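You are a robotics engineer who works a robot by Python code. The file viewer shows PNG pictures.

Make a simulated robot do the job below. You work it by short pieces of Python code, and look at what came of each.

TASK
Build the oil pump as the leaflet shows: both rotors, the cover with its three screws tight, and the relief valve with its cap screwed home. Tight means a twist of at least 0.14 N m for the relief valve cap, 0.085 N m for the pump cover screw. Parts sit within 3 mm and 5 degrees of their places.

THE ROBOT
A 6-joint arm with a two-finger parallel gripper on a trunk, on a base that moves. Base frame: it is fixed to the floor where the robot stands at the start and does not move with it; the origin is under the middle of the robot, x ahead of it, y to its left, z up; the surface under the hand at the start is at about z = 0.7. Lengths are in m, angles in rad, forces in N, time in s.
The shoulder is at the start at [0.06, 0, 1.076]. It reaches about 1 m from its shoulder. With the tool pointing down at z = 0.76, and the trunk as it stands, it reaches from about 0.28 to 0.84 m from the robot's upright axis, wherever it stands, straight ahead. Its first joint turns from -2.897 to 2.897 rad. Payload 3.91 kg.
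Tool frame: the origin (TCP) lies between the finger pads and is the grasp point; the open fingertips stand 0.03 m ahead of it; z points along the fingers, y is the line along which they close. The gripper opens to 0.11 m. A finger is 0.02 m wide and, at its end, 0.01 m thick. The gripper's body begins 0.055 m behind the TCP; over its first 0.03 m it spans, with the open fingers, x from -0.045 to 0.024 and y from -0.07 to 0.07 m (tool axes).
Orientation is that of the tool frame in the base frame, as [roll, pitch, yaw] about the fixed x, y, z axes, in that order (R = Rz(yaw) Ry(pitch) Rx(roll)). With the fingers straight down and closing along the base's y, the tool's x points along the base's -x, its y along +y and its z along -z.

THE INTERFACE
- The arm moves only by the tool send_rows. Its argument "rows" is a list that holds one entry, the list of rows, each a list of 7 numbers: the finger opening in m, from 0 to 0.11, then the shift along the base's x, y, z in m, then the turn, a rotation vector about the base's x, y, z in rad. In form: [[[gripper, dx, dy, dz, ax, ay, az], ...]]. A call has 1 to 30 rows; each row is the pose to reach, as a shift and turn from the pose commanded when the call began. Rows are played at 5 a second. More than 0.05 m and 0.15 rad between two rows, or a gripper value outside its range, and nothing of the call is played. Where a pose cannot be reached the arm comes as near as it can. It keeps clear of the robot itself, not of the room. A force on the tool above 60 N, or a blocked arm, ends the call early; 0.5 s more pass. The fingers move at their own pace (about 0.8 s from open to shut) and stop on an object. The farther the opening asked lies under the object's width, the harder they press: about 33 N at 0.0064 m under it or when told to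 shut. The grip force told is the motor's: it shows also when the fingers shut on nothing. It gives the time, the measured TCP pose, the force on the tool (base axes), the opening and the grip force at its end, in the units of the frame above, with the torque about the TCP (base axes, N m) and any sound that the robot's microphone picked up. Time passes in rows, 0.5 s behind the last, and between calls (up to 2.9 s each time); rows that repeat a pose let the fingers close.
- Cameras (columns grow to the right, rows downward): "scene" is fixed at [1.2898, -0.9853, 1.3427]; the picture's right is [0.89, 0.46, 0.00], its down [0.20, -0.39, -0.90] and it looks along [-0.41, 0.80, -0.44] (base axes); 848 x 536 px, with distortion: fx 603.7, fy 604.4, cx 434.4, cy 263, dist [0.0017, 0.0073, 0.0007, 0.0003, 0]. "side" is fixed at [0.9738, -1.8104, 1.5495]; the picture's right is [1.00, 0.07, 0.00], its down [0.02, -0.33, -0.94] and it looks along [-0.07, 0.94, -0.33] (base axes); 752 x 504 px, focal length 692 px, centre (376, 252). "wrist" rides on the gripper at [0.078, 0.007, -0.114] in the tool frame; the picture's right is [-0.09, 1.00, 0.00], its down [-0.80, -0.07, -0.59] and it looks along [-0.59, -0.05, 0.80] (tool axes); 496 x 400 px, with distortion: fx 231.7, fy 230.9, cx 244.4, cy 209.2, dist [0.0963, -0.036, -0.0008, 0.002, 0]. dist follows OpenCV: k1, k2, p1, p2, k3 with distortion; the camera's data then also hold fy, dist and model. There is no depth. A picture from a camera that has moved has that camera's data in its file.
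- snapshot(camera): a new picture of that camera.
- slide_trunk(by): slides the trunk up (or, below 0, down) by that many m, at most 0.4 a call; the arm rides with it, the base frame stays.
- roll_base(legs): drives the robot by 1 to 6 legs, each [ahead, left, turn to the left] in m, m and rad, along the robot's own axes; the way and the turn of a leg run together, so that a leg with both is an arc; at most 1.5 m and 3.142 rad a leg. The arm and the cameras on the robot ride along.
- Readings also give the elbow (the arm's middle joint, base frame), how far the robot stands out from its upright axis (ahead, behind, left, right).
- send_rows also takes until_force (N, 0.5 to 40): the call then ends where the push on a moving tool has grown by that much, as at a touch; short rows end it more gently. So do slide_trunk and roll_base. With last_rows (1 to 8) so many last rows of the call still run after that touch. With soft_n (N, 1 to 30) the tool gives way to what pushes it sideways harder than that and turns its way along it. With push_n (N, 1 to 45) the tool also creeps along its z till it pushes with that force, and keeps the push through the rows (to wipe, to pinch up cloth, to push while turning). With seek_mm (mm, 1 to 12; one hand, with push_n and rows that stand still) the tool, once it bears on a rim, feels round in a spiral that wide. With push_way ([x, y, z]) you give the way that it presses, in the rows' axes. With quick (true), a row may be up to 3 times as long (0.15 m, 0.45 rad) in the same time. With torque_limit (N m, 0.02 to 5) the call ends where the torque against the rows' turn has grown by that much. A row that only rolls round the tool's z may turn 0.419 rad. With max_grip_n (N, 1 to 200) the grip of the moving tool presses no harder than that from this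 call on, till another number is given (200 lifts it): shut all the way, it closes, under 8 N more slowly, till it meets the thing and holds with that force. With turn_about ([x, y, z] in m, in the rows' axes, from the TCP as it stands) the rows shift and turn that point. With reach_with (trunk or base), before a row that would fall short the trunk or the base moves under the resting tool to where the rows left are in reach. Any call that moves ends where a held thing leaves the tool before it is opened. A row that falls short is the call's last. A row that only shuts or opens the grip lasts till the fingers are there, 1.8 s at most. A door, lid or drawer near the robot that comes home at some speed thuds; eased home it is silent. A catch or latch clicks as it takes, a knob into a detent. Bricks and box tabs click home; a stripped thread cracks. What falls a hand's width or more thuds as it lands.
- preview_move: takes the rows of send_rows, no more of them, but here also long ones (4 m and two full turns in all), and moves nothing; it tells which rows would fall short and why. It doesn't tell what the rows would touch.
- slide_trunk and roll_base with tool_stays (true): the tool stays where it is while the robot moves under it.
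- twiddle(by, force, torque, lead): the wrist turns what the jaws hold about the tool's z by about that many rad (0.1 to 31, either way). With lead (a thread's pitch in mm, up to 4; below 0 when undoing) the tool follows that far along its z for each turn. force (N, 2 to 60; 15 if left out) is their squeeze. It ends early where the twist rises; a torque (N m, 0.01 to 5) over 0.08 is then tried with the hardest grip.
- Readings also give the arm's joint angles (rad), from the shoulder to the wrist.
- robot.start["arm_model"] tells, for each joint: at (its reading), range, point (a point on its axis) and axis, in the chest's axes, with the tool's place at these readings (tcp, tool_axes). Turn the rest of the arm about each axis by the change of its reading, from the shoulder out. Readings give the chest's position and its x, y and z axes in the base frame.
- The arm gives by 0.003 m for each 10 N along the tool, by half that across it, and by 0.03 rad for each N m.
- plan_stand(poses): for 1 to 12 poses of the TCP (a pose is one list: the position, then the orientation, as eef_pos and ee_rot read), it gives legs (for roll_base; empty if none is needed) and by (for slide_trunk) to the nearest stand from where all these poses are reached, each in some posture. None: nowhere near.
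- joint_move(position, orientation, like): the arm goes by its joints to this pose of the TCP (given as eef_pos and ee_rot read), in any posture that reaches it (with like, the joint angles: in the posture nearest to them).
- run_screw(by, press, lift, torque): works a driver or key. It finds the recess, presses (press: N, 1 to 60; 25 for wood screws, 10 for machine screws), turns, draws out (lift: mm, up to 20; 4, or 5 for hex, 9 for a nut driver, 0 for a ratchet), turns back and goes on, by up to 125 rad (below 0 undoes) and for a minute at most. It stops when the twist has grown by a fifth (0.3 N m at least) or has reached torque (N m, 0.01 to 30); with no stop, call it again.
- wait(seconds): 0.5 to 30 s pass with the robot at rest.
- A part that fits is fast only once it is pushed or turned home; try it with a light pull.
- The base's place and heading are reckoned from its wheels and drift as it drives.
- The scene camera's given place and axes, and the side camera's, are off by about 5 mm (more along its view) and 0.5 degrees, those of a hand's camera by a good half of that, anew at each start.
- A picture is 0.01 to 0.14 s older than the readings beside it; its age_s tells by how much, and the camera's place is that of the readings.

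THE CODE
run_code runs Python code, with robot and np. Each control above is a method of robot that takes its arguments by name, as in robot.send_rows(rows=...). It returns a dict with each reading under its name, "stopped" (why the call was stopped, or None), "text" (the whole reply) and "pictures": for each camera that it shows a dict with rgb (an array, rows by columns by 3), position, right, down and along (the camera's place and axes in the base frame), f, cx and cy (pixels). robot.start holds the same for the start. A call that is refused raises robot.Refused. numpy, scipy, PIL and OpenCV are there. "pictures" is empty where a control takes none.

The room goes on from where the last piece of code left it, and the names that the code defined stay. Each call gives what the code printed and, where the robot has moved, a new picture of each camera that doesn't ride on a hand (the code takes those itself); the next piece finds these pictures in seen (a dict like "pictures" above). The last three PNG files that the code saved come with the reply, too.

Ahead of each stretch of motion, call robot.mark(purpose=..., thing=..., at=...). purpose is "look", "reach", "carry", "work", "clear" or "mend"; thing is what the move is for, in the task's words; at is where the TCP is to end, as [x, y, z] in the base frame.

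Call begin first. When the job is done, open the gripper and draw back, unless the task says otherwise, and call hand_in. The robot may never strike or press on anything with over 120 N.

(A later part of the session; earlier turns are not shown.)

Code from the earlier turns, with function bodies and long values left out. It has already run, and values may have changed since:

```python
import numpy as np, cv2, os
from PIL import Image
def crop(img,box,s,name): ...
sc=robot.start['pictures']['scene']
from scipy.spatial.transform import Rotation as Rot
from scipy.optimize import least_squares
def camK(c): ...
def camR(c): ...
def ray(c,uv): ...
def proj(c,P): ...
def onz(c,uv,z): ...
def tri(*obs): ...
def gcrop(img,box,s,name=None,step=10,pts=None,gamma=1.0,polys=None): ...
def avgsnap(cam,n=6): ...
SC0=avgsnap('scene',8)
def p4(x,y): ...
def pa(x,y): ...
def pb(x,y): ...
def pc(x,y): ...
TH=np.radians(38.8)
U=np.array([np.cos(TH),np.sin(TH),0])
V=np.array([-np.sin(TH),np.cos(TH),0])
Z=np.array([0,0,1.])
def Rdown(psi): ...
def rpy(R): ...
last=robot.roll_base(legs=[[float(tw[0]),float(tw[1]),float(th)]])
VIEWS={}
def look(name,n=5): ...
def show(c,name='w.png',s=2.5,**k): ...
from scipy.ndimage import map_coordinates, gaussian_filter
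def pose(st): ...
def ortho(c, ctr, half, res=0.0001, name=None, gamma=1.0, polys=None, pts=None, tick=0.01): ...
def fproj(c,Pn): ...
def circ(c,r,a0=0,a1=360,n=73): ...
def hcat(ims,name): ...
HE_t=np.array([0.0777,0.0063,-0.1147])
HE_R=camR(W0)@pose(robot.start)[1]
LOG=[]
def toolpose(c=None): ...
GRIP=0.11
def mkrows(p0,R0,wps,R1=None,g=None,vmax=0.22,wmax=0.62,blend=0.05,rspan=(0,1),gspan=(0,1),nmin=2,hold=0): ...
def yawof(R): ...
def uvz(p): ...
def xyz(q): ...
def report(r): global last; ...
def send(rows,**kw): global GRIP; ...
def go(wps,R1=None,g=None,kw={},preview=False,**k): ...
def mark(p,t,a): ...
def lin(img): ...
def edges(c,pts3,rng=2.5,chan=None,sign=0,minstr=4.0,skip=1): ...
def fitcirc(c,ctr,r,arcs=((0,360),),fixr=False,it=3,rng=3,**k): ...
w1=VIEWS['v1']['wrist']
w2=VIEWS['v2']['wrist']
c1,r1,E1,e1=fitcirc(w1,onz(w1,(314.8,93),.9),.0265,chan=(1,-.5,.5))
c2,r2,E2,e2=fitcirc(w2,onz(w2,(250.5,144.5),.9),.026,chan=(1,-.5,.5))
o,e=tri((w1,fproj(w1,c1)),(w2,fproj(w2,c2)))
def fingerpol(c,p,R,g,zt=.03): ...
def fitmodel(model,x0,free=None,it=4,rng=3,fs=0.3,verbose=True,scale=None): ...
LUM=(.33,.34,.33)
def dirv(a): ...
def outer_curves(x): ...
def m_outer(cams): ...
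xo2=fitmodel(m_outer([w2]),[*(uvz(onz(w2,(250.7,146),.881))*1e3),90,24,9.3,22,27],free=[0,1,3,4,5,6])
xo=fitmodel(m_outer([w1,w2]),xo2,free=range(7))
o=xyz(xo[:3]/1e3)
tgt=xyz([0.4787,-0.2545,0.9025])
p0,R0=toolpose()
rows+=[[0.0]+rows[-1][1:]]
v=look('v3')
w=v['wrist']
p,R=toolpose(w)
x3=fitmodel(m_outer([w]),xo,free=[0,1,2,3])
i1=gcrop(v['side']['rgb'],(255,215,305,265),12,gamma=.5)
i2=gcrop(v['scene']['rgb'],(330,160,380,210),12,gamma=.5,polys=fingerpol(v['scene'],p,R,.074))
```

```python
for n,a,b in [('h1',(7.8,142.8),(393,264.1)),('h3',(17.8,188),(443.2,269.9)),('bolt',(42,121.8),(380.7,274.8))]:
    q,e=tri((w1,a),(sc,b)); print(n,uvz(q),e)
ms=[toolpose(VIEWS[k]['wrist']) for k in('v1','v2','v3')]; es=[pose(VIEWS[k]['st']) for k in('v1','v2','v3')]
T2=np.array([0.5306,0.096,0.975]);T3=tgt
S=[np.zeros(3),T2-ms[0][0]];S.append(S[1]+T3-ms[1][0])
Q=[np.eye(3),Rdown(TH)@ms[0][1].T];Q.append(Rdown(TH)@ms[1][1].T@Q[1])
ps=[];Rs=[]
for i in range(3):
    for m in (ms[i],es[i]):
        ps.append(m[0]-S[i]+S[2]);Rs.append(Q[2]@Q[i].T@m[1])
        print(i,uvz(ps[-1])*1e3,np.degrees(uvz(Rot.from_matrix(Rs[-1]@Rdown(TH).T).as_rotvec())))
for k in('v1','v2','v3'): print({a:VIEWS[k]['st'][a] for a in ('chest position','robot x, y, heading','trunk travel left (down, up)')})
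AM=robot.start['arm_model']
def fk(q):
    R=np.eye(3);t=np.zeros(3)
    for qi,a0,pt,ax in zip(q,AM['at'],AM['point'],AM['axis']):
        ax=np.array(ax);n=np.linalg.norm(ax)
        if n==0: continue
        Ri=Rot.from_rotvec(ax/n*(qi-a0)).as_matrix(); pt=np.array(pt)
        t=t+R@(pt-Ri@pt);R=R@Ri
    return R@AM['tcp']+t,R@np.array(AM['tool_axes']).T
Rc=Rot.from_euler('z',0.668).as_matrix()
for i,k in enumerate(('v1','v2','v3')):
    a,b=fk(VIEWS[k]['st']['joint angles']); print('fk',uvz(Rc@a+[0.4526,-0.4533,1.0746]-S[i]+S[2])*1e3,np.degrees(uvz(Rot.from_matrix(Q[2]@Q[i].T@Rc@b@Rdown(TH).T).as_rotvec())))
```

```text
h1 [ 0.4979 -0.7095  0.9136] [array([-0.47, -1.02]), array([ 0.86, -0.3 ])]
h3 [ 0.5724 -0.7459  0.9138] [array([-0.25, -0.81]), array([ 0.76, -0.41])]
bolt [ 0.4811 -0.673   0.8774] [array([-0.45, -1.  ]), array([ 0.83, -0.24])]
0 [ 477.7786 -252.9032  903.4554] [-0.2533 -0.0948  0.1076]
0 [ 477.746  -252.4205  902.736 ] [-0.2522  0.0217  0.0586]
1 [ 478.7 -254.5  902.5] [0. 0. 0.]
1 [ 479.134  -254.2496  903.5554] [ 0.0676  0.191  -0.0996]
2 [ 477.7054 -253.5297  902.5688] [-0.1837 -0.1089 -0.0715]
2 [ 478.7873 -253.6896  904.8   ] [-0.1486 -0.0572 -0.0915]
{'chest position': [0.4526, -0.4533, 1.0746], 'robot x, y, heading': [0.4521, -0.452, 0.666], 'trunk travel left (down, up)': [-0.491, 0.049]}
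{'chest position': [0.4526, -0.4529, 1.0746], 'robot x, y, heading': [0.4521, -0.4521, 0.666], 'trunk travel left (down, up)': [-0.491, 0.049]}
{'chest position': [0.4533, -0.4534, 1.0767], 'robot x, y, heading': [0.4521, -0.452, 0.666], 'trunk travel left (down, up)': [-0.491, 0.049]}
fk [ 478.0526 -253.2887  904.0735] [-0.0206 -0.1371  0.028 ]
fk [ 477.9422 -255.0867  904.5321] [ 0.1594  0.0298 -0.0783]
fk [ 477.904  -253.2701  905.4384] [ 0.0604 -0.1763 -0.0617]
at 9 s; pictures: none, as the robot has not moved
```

```python
CP=np.mean(ps,0); CR=Rot.from_matrix(np.array(Rs)).mean().as_matrix()
def meas():
    st,c=LOG[-1]; a=toolpose(c); b=pose(st)
    return (a[0]+b[0])/2, Rot.from_matrix(np.array([a[1],b[1]])).mean().as_matrix()
def resync(pos=True,rot=True,zonly=False):
    global CP,CR
    p,R=meas()
    if zonly: CP=np.r_[CP[:2],p[2]]; return
    if pos: CP=p
    if rot: CR=R
def report(r):
    global last
    last=r; c=robot.snapshot(camera='wrist')['pictures']['wrist']
    LOG.append(({k:x for k,x in r.items() if k!='pictures'},{k:x for k,x in c.items() if k!='rgb'}))
    LOG[-1][0]['CP']=CP.copy(); LOG[-1][0]['CR']=CR.copy()
    p,R=meas()
    extra=[l for l in r['text'].split('\n') if l.split(':')[0] not in ('time','eef_pos','ee_rot','ft_force','torque','grip_width','grip_force','joint angles','elbow','trunk travel left (down, up)','robot x, y, heading','stands out','chest position','chest axes')]
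    print('t',r['time'],'uvz',(uvz(p)*1e3).round(1),'meas-cmd',(uvz(p-CP)*1e3).round(1),'yaw',round(np.degrees(yawof(R)-TH),2),'tilt',np.degrees(uvz(R[:,2])[:2]).round(2),'F',uvz(np.array(r['ft_force'])).round(1),'T',uvz(np.array(r['torque'])).round(3),'g',r['grip_width'],r['grip_force'],'q',r['joint angles'],'| stop:',r['stopped'],extra)
    return r
def send(rows,**kw):
    global GRIP,CP,CR
    r=robot.send_rows(rows=[rows],**kw); GRIP=rows[-1][0]
    CP=CP+np.array(rows[-1][1:4]); CR=Rot.from_rotvec(rows[-1][4:]).as_matrix()@CR
    return report(r)
def go(wps,R1=None,g=None,kw={},preview=False,then=None,pre=None,**k):
    global GRIP
    if np.ndim(wps)==1: wps=[wps]
    gs=GRIP
    if pre is not None: GRIP=pre
    rows=mkrows(CP,CR,wps,R1,g,**k); GRIP=gs
    if pre is not None: rows=[[float(pre),0,0,0,0,0,0]]+rows
    if then is not None: rows=rows+[[float(then)]+rows[-1][1:]]
    if preview: print(len(rows),robot.preview_move(rows=[rows])['text']); return
    return send(rows,**kw)
def look(name,n=5):
    v={'st':{k:x for k,x in last.items() if k!='pictures'},'CP':CP.copy(),'CR':CR.copy()}
    for c in ('wrist','scene','side'): v[c]=avgsnap(c,n)
    v['w']=wcam(v['wrist'],CP,CR)
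    VIEWS[name]=v
    return v
def wcam(c,p,R):
    c=dict(c); M=HE_R@R.T; c['position']=p+R@HE_t; c['right'],c['down'],c['along']=M
    return c
for i,k in enumerate(('v1','v2','v3')):
    VIEWS[k]['CP']=CP-S[2]+S[i]; VIEWS[k]['CR']=Q[i]@Q[2].T@CR; VIEWS[k]['w']=wcam(VIEWS[k]['wrist'],VIEWS[k]['CP'],VIEWS[k]['CR'])
def mm(*a): return xyz(np.array(a if len(a)==3 else a[0],float)/1e3)
mark('carry','outer rotor',mm(535,-746.5,945))
go([CP+0.11*Z,mm(543,-678,1025)],Rdown(TH),blend=0.08)
v=look('v4'); show(v['w'])
ortho(v['w'],mm(535,-766,913.6),0.07,res=0.00012,name='b.png')
```

```text
t 10.6 uvz [ 486.9 -318.4 1014.3] meas-cmd [-56.1 359.6 -10.7] yaw -0.11 tilt [ 0.01 -0.12] F [-0.   0.1 -0.9] T [-0.039  0.031 -0.03 ] g 0.0009 0.0 q [-0.873, 0.599, 0.0, 1.55, -0.002, 0.993, 0.867] | stop: stopped in row 6: the held thing left the tool; the commanded pose is now the measured one ["joints allow a turn about the tool's z of: [2.094, -3.84]", 'stopped in row 6: the held thing left the tool; the commanded pose is now the measured one']
at 11 s; pictures: scene, side, w.png, b.png
```

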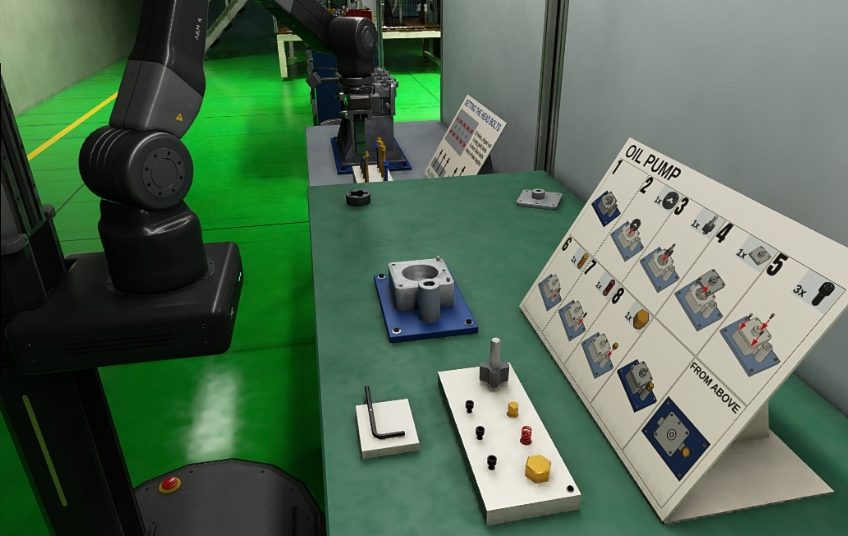

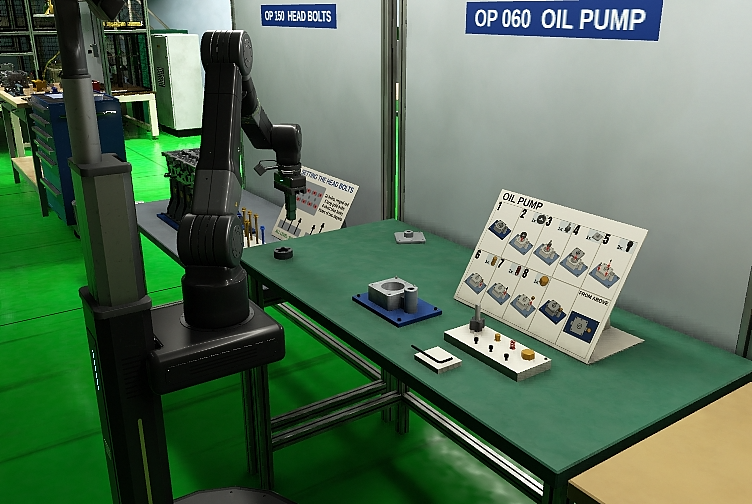

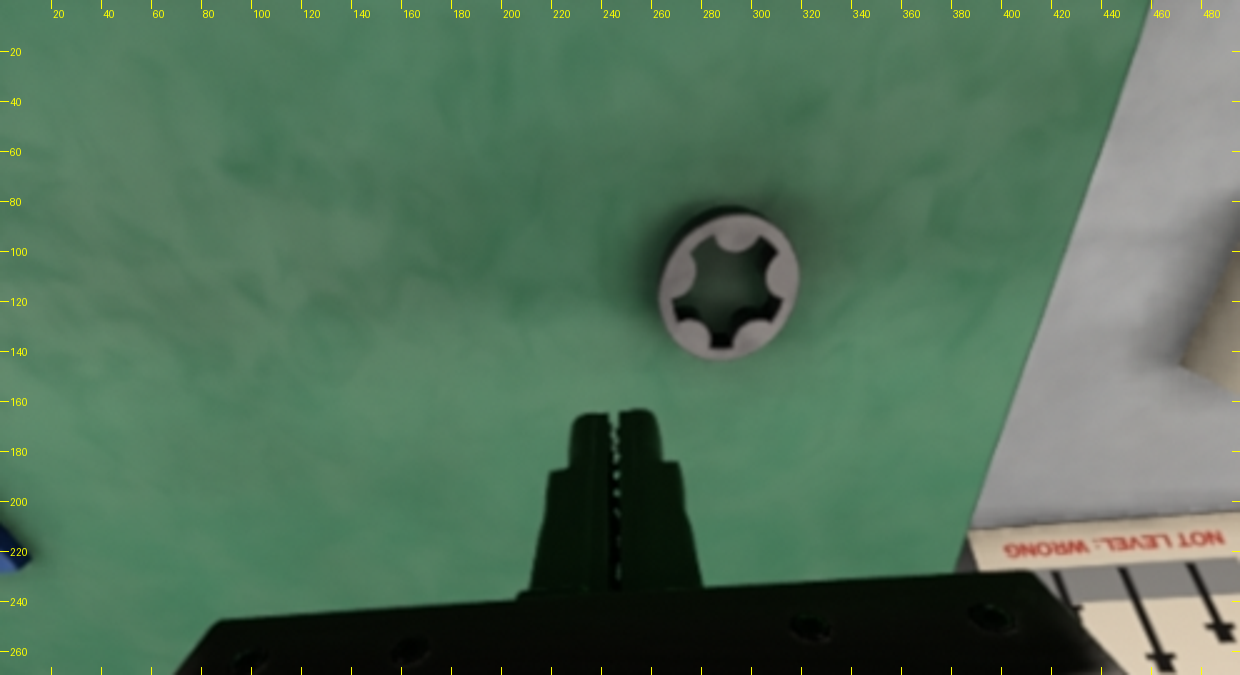

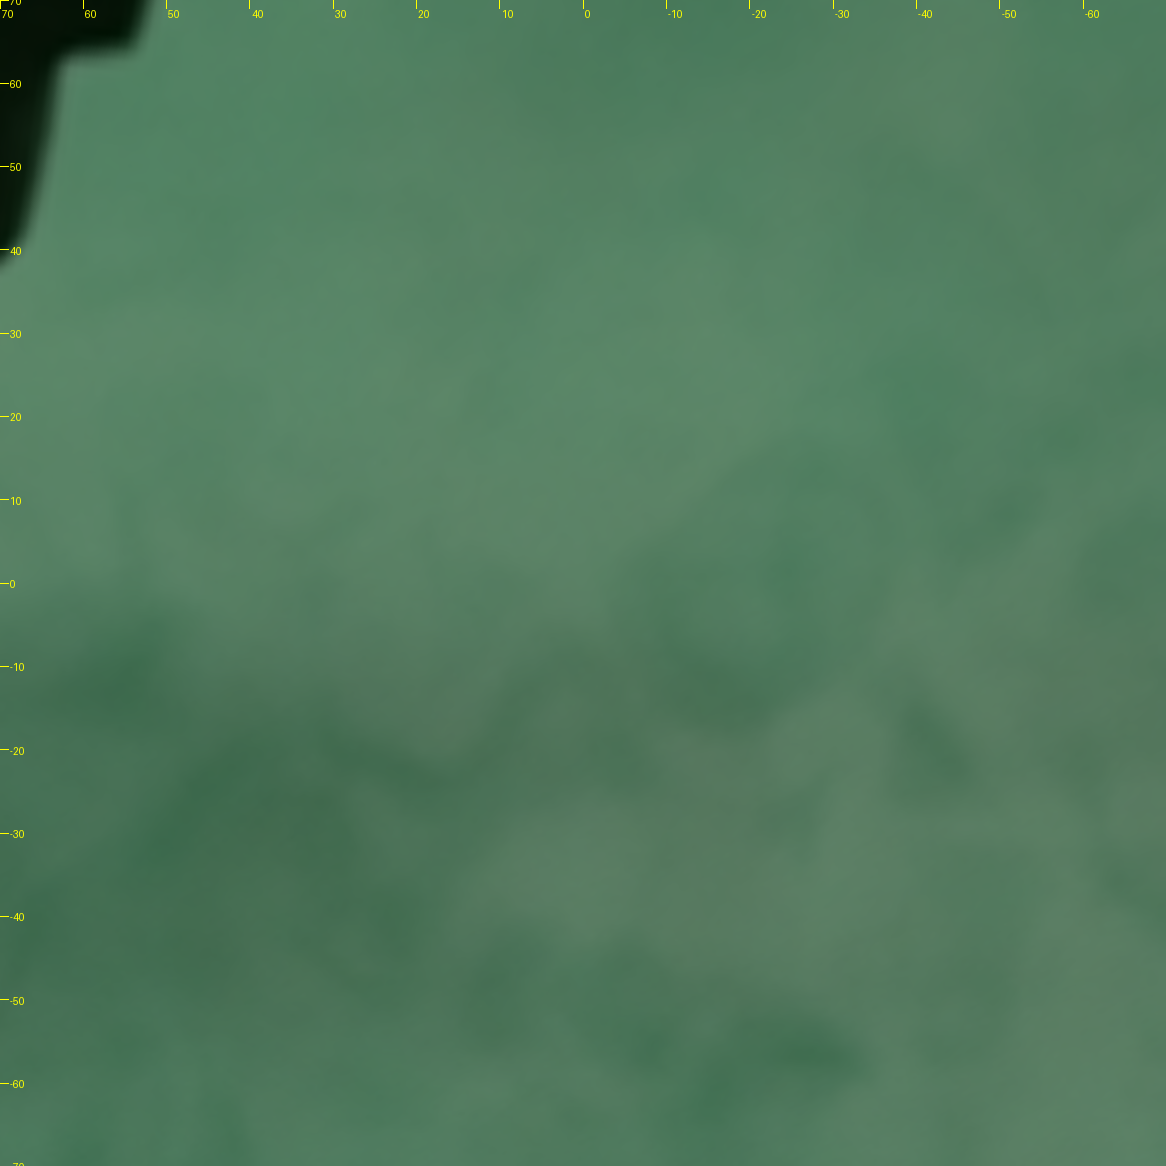

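```python
resync()
v=look('v4'); w=v['w']
xo4=fitmodel(m_outer([w]),[*(uvz(onz(w,(291,114.5),.8815))*1e3),0,*xo[4:]],free=[0,1,2,3],rng=4,it=5)
xo4=fitmodel(m_outer([w]),[*xo4[:2],881.7,*xo4[3:]],free=[0,1,3])
o=mm(xo4[:3])
i1=ortho(w,o,0.035,polys=outer_curves(xo4),gamma=.6)
i2=ortho(VIEWS['v2']['wrist'],mm(xo[:3]),0.035,gamma=.6)
hcat([i1,i2],'a.png')
gcrop(w['rgb'],(200,150,300,245),10,'b.png',gamma=.45,polys=fingerpol(w,CP,CR,.001))
# scene picture of the fingers, v3 against the start
d=np.abs(VIEWS['v3']['scene']['rgb']-SC0['rgb'])*3
i1=gcrop(d,(335,170,380,210),14); i2=gcrop(VIEWS['v3']['scene']['rgb'],(335,170,380,210),14,gamma=.5)
hcat([i1,i2],'c.png')
print(robot.snapshot(camera='wrist')['text'])
```

```text
fit [ 479.24 -271.62  882.14   -6.14   24.71    9.61   22.36   27.  ] n 115 med 0.1 sd [0.16 0.11 0.55 0.17]
fit [ 479.37 -271.55  881.7    -6.14   24.71    9.61   22.36   27.  ] n 115 med 0.1 sd [0.05 0.05 0.17]
taken
at 11 s; pictures: a.png, b.png, c.png
```

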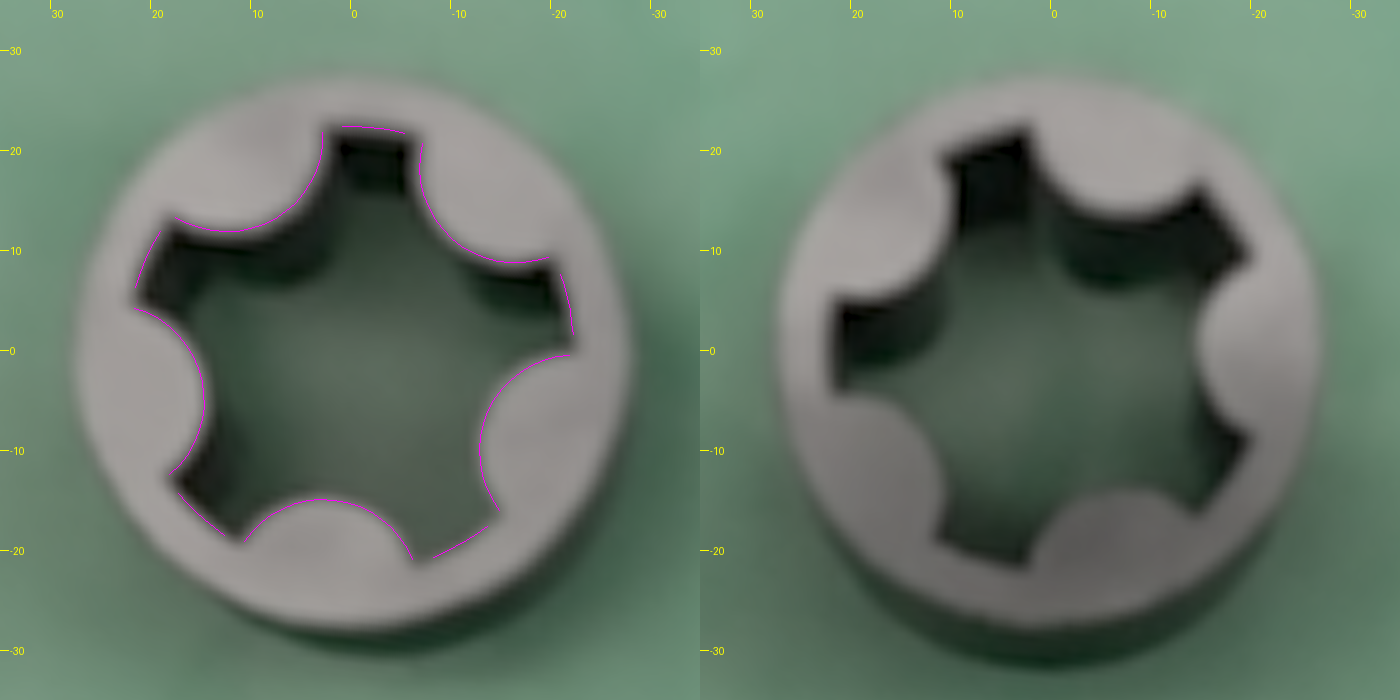

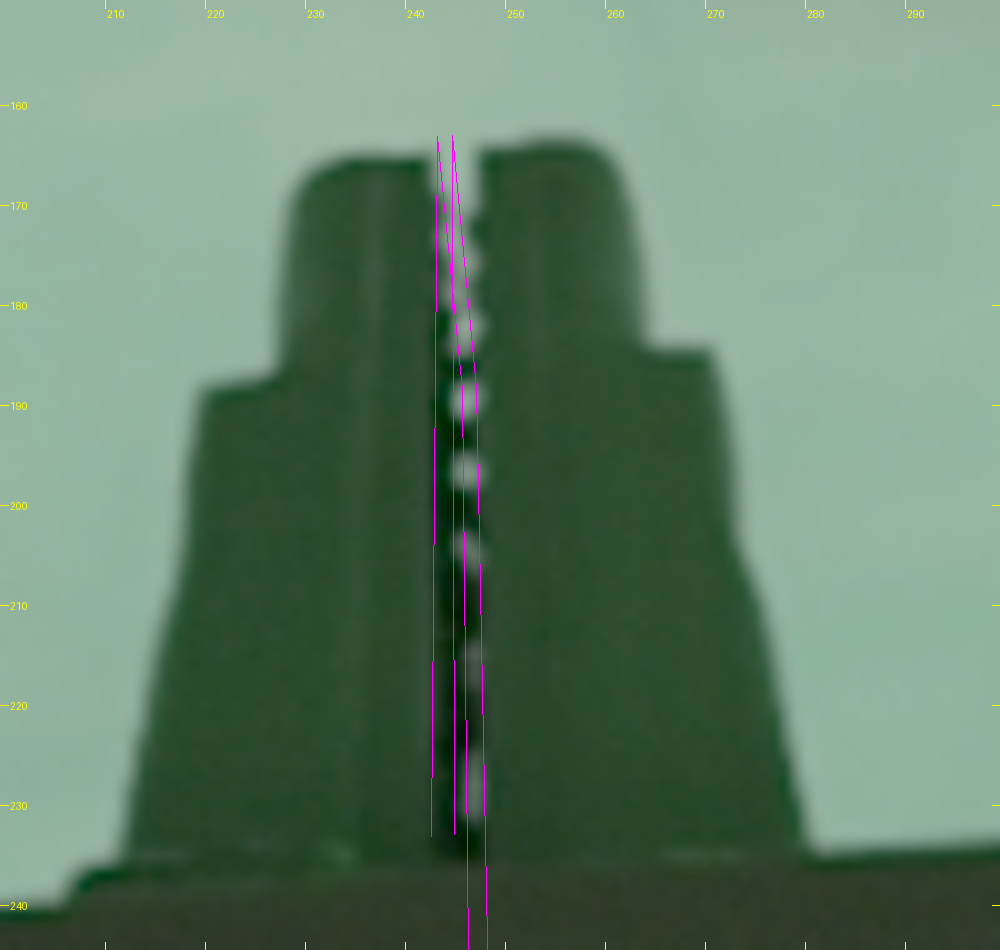

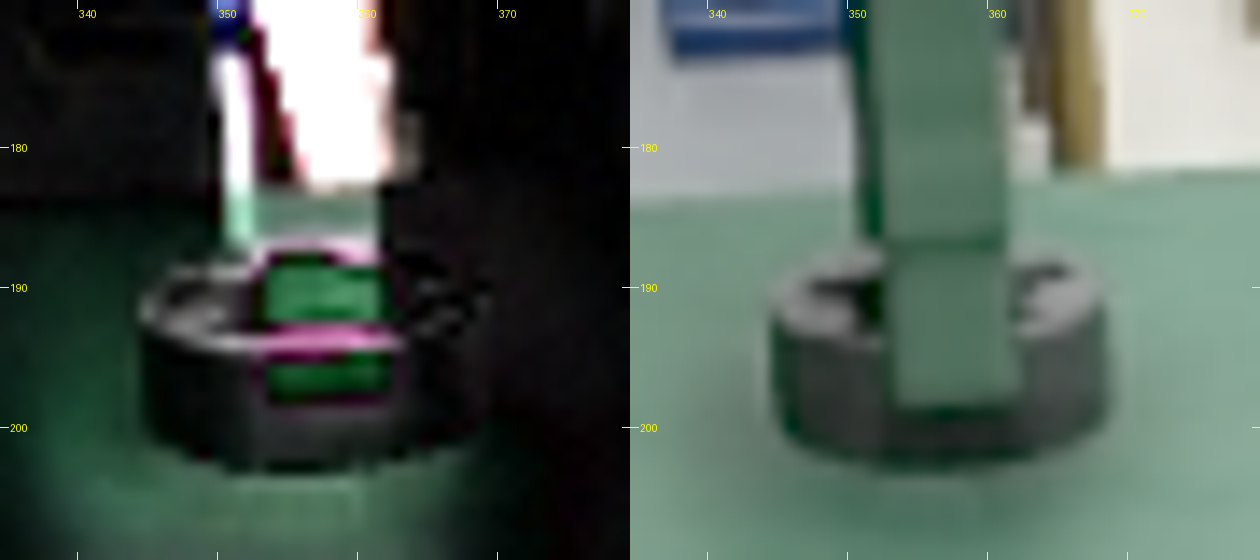

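```python
def send(rows,**kw):
    global GRIP,CP,CR
    r=robot.send_rows(rows=[rows],**kw); GRIP=rows[-1][0]
    CP=CP+np.array(rows[-1][1:4]); CR=Rot.from_rotvec(rows[-1][4:]).as_matrix()@CR
    report(r)
    if r['stopped']: resync()
    return r
tgt=mm(479.3,-272.0,897.3)
mark('mend','outer rotor',tgt)
go([tgt+0.06*Z,tgt],Rdown(TH+np.radians(12)),g=0.072,vmax=0.12,gspan=(0,0.3),rspan=(0,.8),then=0.0)
v=look('v5'); w=v['w']
x5=fitmodel(m_outer([w]),xo4,free=[0,1,2,3])
inh=lambda x:(CR.T@(mm(x[:3])-CP)*1e3).round(2)
print('in hand',inh(x5))
if 0.05<last['grip_width']<0.058:
    mark('carry','outer rotor',mm(535,-746.5,945))
    go(CP+0.025*Z,vmax=0.05)
    v=look('v6'); w=v['w']
    x6=fitmodel(m_outer([w]),x5+[0,0,25,0,0,0,0,0],free=[0,1,2,3]); print('in hand',inh(x6))
    gcrop(w['rgb'],(140,95,350,245),6,'a.png',gamma=.5,polys=[fproj(w,q) for q in outer_curves(x6)])
```

```text
t 13.8 uvz [ 479.6 -272.9  897.7] meas-cmd [ 0.3 -0.9  0.4] yaw 11.87 tilt [0.09 0.18] F [-0.8 -0.9  2.3] T [0.069 0.022 0.03 ] g 0.0555 32.9 q [-0.941, 0.845, 0.0, 1.532, 0.005, 0.761, 0.723] | stop: None ["joints allow a turn about the tool's z of: [2.269, -3.665]"]
fit [ 478.94 -271.42  881.41   -5.9    24.71    9.61   22.36   27.  ] n 114 med 0.128 sd [0.14 0.05 0.25 0.13]
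in hand [ 0.23  0.64 15.89]
t 15.4 uvz [ 478.7 -272.6  921.2] meas-cmd [-0.6 -0.6 -1.1] yaw 11.83 tilt [0.11 0.01] F [ 1.1  0.6 -1.6] T [0.028 0.003 0.01 ] g 0.0555 33.1 q [-0.944, 0.799, 0.0, 1.527, 0.0, 0.813, 0.731] | stop: None ["joints allow a turn about the tool's z of: [2.269, -3.665]"]
fit [ 478.87 -271.47  906.48   -5.8    24.71    9.61   22.36   27.  ] n 91 med 0.169 sd [0.21 0.08 0.33 0.17]
in hand [ 0.31  0.61 15.82]
at 15 s; pictures: scene, side, a.png
```

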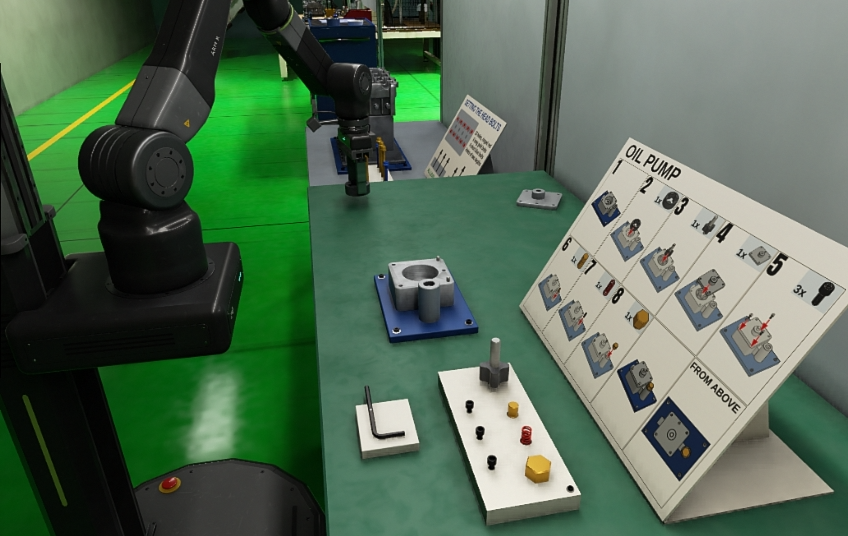

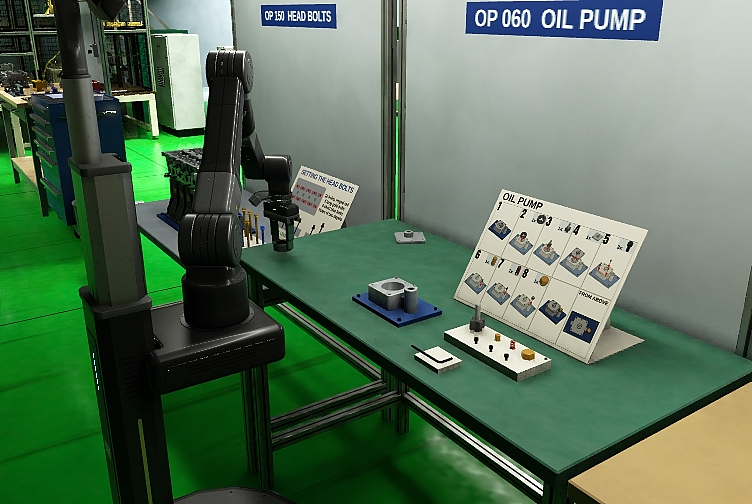

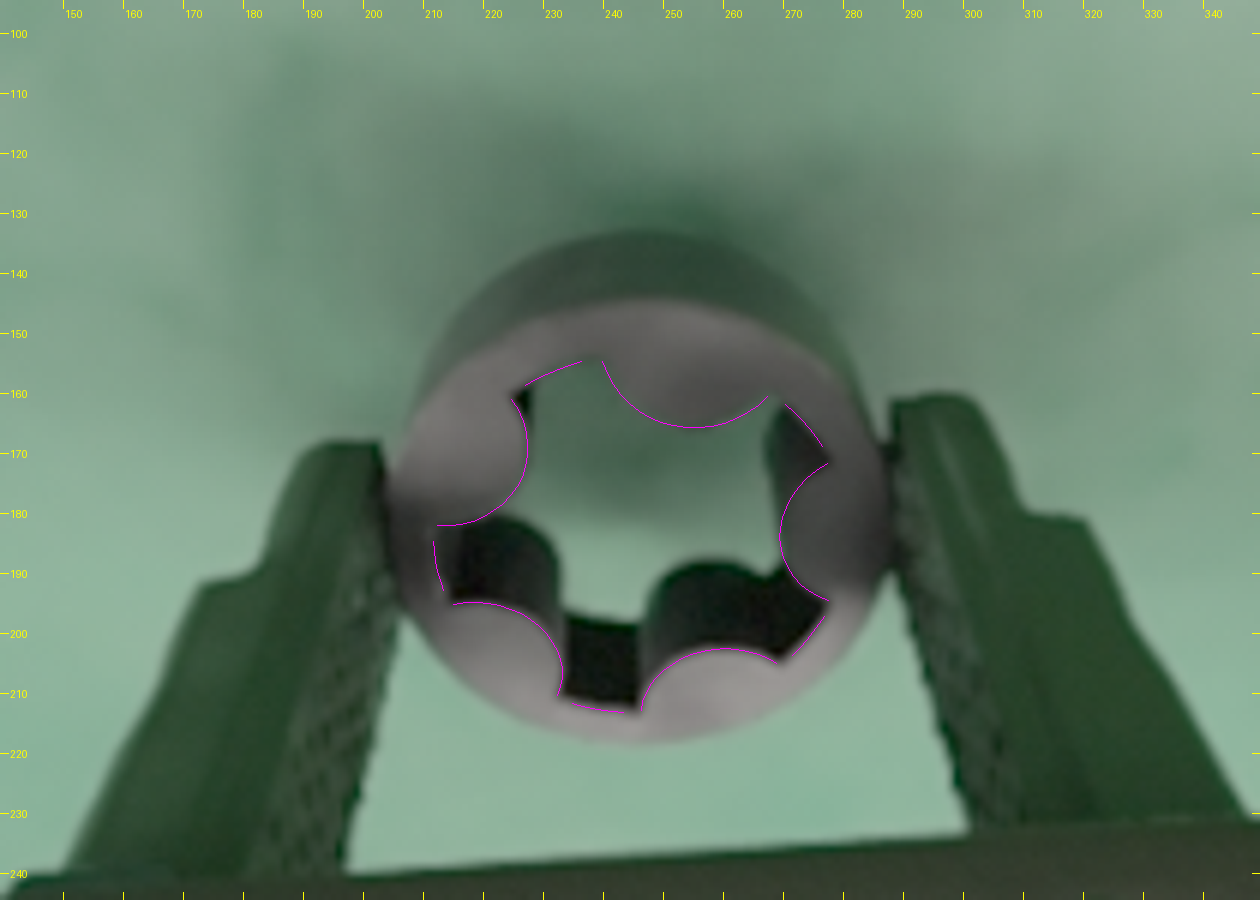

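```python
mark('carry','outer rotor',mm(535,-746.5,945))
go([mm(505,-450,965),mm(543,-678,1020)],Rdown(TH),blend=0.1,vmax=0.15)
v=look('v7'); show(v['w'])
ortho(v['w'],mm(535,-766,913.6),0.07,res=0.00012,name='b.png')
```

```text
t 20.0 uvz [ 543.8 -678.1 1019.9] meas-cmd [ 0.8 -0.1 -0.1] yaw 0.05 tilt [-0.25 -0.04] F [ 0.5 -0.2 -2.4] T [ 0.002 -0.014 -0.01 ] g 0.0555 32.9 q [-0.073, 0.476, 0.0, 1.735, 0.0, 0.934, 0.063] | stop: None ["joints allow a turn about the tool's z of: [2.967, -2.967]"]
at 20 s; pictures: scene, side, w.png, b.png
```

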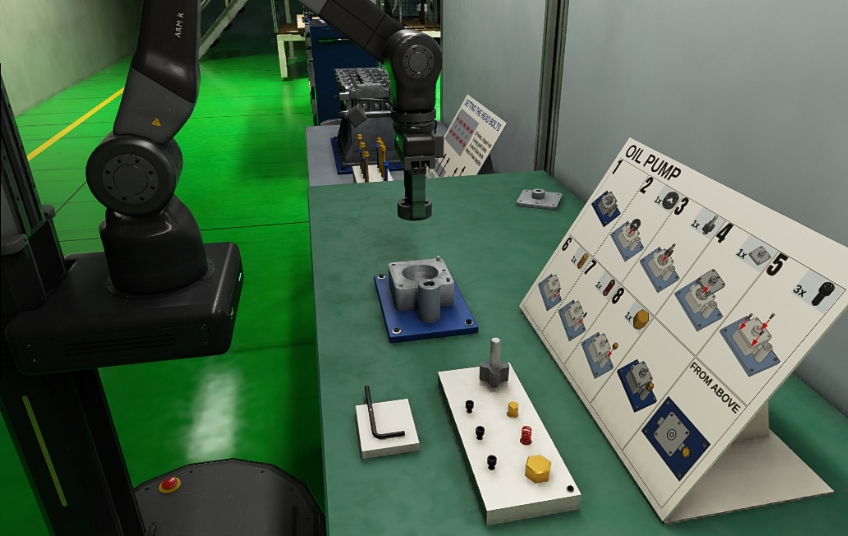

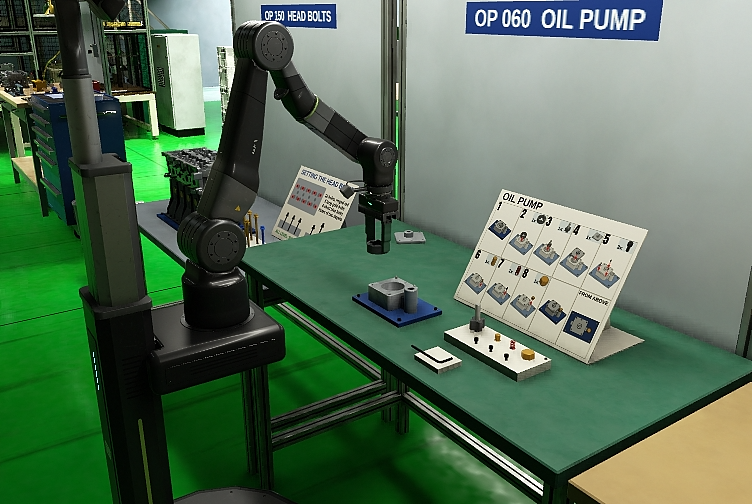

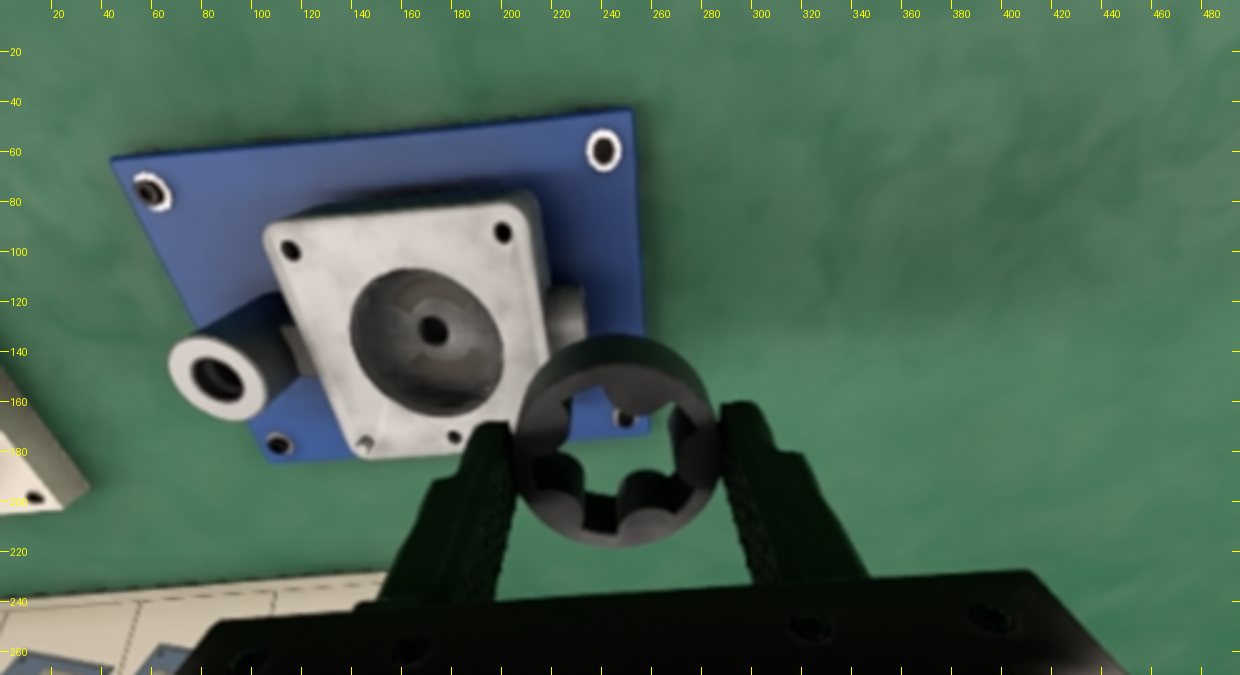

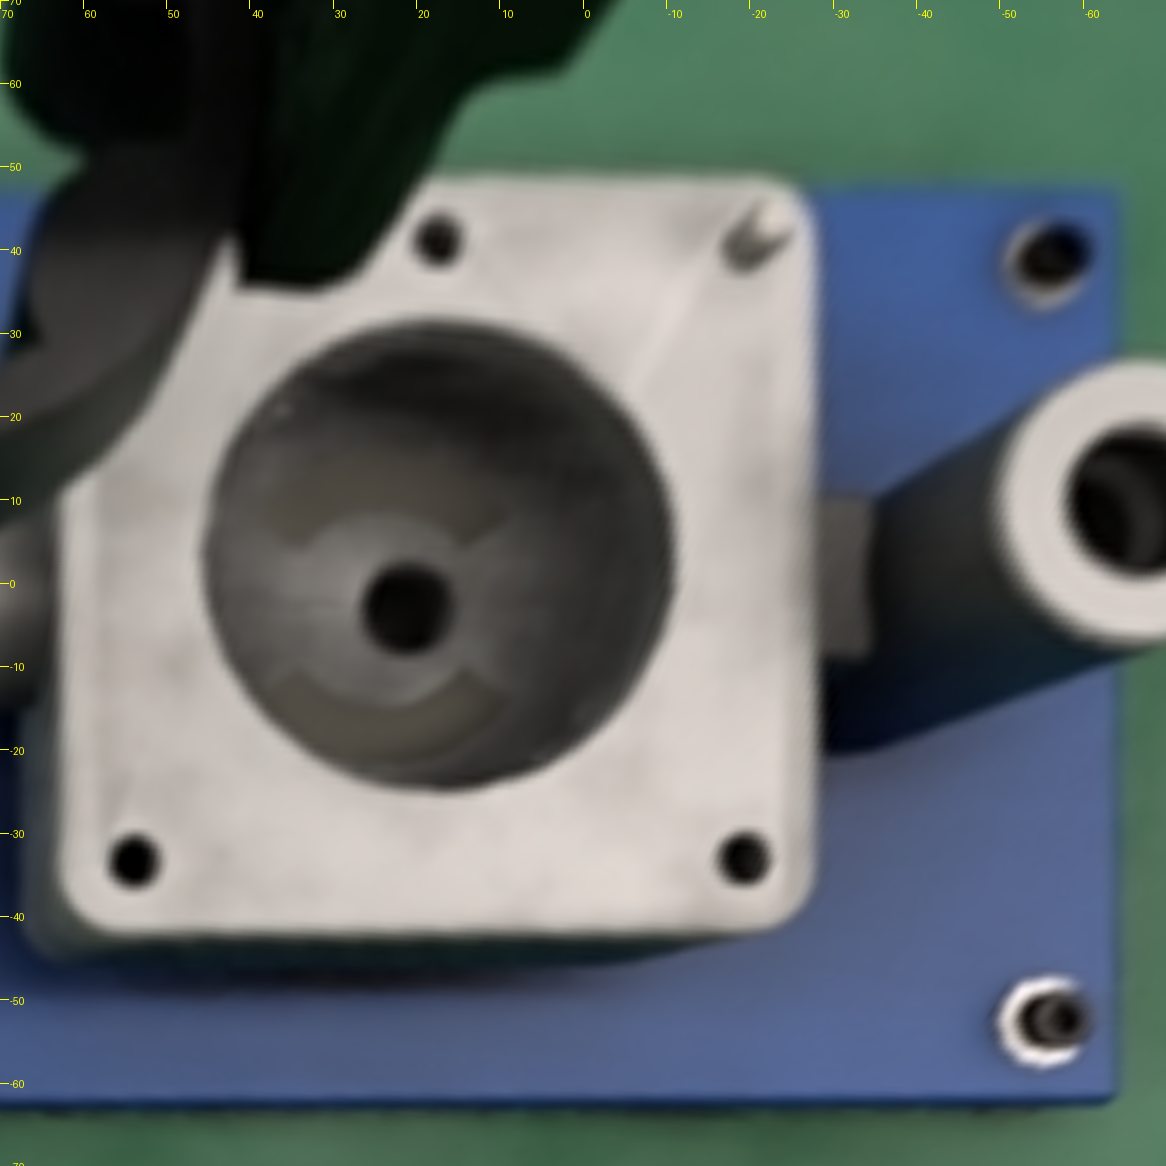

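```python
w7=VIEWS['v7']['w']; w1=VIEWS['v1']['w']
def m_circ(cams,arcs=((0,360),),**k):
    k.setdefault('chan',LUM)
    return lambda x:[(c,circ(mm(x[:3]),x[3]/1e3,a,b,max(6,int((b-a)/(5 if x3r[0]>8 else 15)))),k) for c in cams for a,b in arcs]
x3r=[0]
def fc(cams,x0,free=(0,1,3),arcs=((0,360),),rng=2.5,verbose=True,**k):
    x3r[0]=x0[3]
    return fitmodel(m_circ(cams if isinstance(cams,list) else [cams],arcs,**k),x0,free=free,rng=rng,verbose=verbose)
zt=913.6
H={}
H['bore']=fc(w7,[538.5,-748.7,zt,28.2])
H['h1']=fc(w7,[501.7,-712.2,zt,3]);H['h2']=fc(w7,[502,-785.3,zt,3]);H['h3']=fc(w7,[576,-748.6,zt,3])
q=uvz(onz(w7,(86.3,150.3),.9316))*1e3
H['tw']=fc(w7,[*q,15.5]);H['twi']=fc(w7,[*q,8.2])
q=uvz(onz(w7,(172.8,131.5),.8936))*1e3
H['sh']=fc(w7,[*q,6])
q=uvz(onz(w1,(7.8,142.8),zt/1e3))*1e3; a=fc(w1,[*q,3],rng=1.5)
print(tri((w1,fproj(w1,mm(a[:3]))),(w7,fproj(w7,mm(H['h1'][:3])))))
HS={}
for k,uv in (('h1',(393,264.1)),('h2',(400,285.1)),('h3',(443.2,269.9)),('bore',(419.8,272.3)),('twi',(428.5,283))):
    q=uvz(onz(sc,uv,H[k][2]/1e3))*1e3; a=fc(SC0,[*q,H[k][3]],rng=1.3,free=(0,1)); HS[k]=fproj(sc,mm(a[:3]))
    q,e=tri((sc,HS[k]),(w7,fproj(w7,mm(H[k][:3])))); print(k,uvz(q)*1e3,e)
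q=uvz(CP+CR@np.array([.3,.6,15.8])/1e3)*1e3
x7=fitmodel(m_outer([w7]),[*q,-17.8,*xo[4:]],free=[0,1,2,3],rng=1.5); print('in hand',inh(x7))
hcat([gcrop(VIEWS[k]['w']['rgb'],(190,125,300,230),6,gamma=.5,polys=[fproj(w7,q) for q in outer_curves(x7)+[circ(mm(x7[:3]),.0277),circ(mm(x7[:3])-.02*Z,.0277,90,270)]]) for k in ('v6','v7')],'a.png')
# leaflet, rectified from the scene camera
src=np.float32([[629.5,137],[880,258],[663.3,523],[518.7,305.5]])
def l3(x,y): return (510+x/3.2-.5,120+y/3.2-.5)
src=np.float32([l3(357,122),l3(1075,543),l3(484,1240),l3(42,594)]);dst=np.float32([[20,20],[1520,20],[1520,920],[20,920]])
M=cv2.getPerspectiveTransform(src,dst)
Image.fromarray(np.clip(cv2.warpPerspective(SC0['rgb'],M,(1540,940),flags=cv2.INTER_LANCZOS4),0,255).astype(np.uint8)).save('b.png')
```

```text
fit [ 538.24 -748.69  913.6    28.39] n 72 med 0.057 sd [0.05 0.05 0.04]
fit [ 501.54 -712.2   913.6     2.99] n 24 med 0.065 sd [0.08 0.08 0.06]
fit [ 501.84 -785.42  913.6     3.05] n 24 med 0.062 sd [0.07 0.08 0.05]
fit [ 576.07 -748.65  913.6     2.81] n 24 med 0.083 sd [0.11 0.11 0.08]
fit [ 538.45 -819.8   931.6    15.19] n 72 med 0.08 sd [0.06 0.06 0.04]
fit [ 538.3  -819.83  931.6     8.32] n 72 med 0.094 sd [0.05 0.06 0.04]
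fit [ 537.89 -751.6   893.6     5.95] n 24 med 0.069 sd [0.09 0.1  0.07]
fit [ 498.99 -709.22  913.6     2.91] n 24 med 0.051 sd [0.13 0.16 0.1 ]
(array([ 0.8373, -0.2417,  0.91  ]), [array([0.5 , 0.69]), array([-0.4 , -1.36])])
fit [ 496.67 -710.65  913.6     2.99] n 15 med 0.081 sd [0.23 0.41]
h1 [ 498.9247 -711.8557  914.562 ] [array([ 1.48, -0.34]), array([-0.42, -3.34])]
fit [ 497.01 -783.52  913.6     3.05] n 24 med 0.096 sd [0.19 0.3 ]
h2 [ 499.2424 -784.6015  914.5765] [array([ 1.57, -0.38]), array([-0.92, -3.22])]
fit [ 571.19 -746.68  913.6     2.81] n 24 med 0.049 sd [0.19 0.27]
h3 [ 572.8591 -747.8355  915.1814] [array([ 1.2 , -0.67]), array([-0.34, -2.08])]
fit [ 533.45 -746.7   913.6    28.39] n 67 med 0.076 sd [0.12 0.19]
bore [ 535.3908 -747.9577  914.9634] [array([ 1.36, -0.53]), array([-0.47, -2.55])]
fit [ 533.6  -818.64  931.6     8.32] n 72 med 0.112 sd [0.1 0.2]
twi [ 535.6678 -818.7166  932.387 ] [array([ 1.41, -0.59]), array([-0.76, -2.58])]
fit [ 542.73 -677.28 1004.21  -18.27   24.71    9.61   22.36   27.  ] n 104 med 0.174 sd [0.18 0.05 0.29 0.16]
in hand [ 0.27  0.72 15.79]
at 20 s; pictures: a.png, b.png
```

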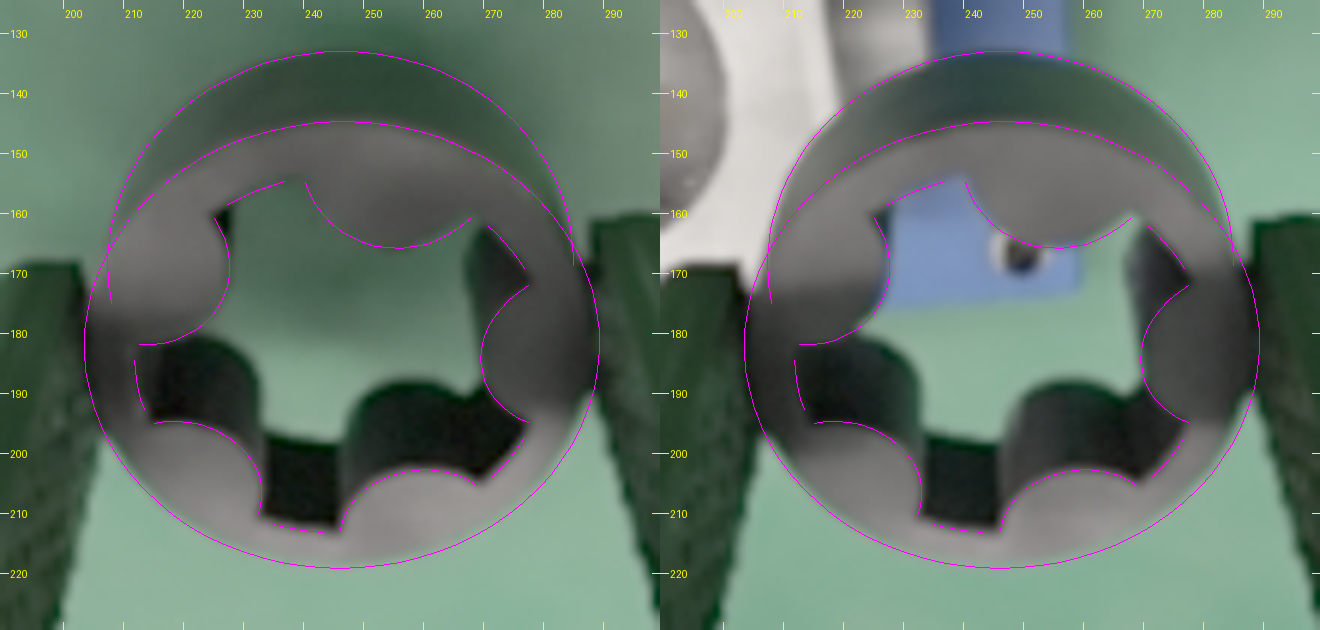

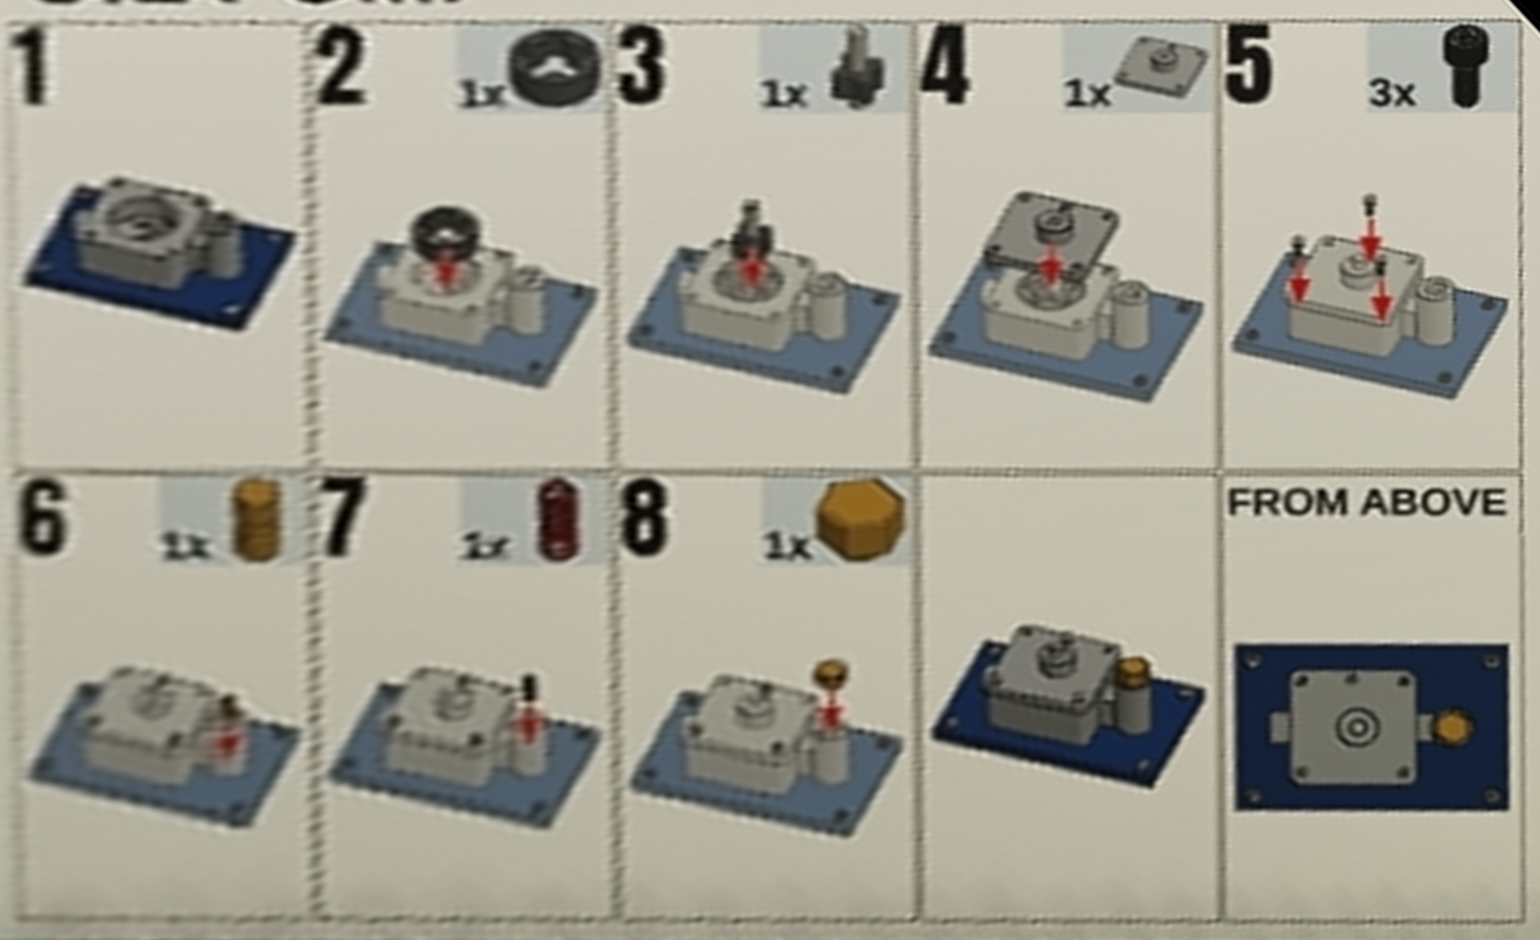

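```python
go([mm(538.6,-749.5,992),mm(538.6,-749.5,956)],Rdown(TH),blend=0.03,vmax=0.1)
v=look('v8'); w8=v['w']; show(w8)
def housing_pts(x):
    c=np.array(x[:3]);a=np.radians(x[3]);M=np.array([[np.cos(a),-np.sin(a),0],[np.sin(a),np.cos(a),0],[0,0,1]])
    return c,M
G8={k:fc(w8,H[k]) for k in('h1','h2','twi')}
for k in G8:
    q,e=tri((w8,fproj(w8,mm(G8[k][:3]))),(w7,fproj(w7,mm(H[k][:3])))); print(k,uvz(q)*1e3,e)
gcrop(v['scene']['rgb'],(375,215,470,300),10,'a.png')
```

```text
t 22.2 uvz [ 537.1 -751.1  956.7] meas-cmd [-1.5 -1.6  0.7] yaw 0.11 tilt [-0.22 -0.05] F [ 0.5 -0.  -2.6] T [ 0.008 -0.006 -0.01 ] g 0.0555 32.5 q [0.101, 0.611, 0.0, 1.766, 0.0, 0.768, -0.113] | stop: None ["joints allow a turn about the tool's z of: [3.142, -2.793]"]
fit [ 502.53 -711.95  913.6     3.08] n 24 med 0.085 sd [0.06 0.06 0.04]
fit [ 502.67 -784.72  913.6     3.1 ] n 24 med 0.033 sd [0.06 0.06 0.04]
fit [ 538.81 -818.86  931.6     8.44] n 72 med 0.101 sd [0.05 0.05 0.03]
h1 [ 501.7678 -712.1036  914.8342] [array([ 0.2 , -0.76]), array([-0.04,  0.58])]
h2 [ 501.4517 -783.6292  917.3204] [array([ 0.07, -0.39]), array([-0.03,  0.3 ])]
twi [ 536.8541 -816.9718  935.3157] [array([-0.13,  0.18]), array([ 0.11, -0.13])]
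at 22 s; pictures: scene, side, w.png, a.png
```

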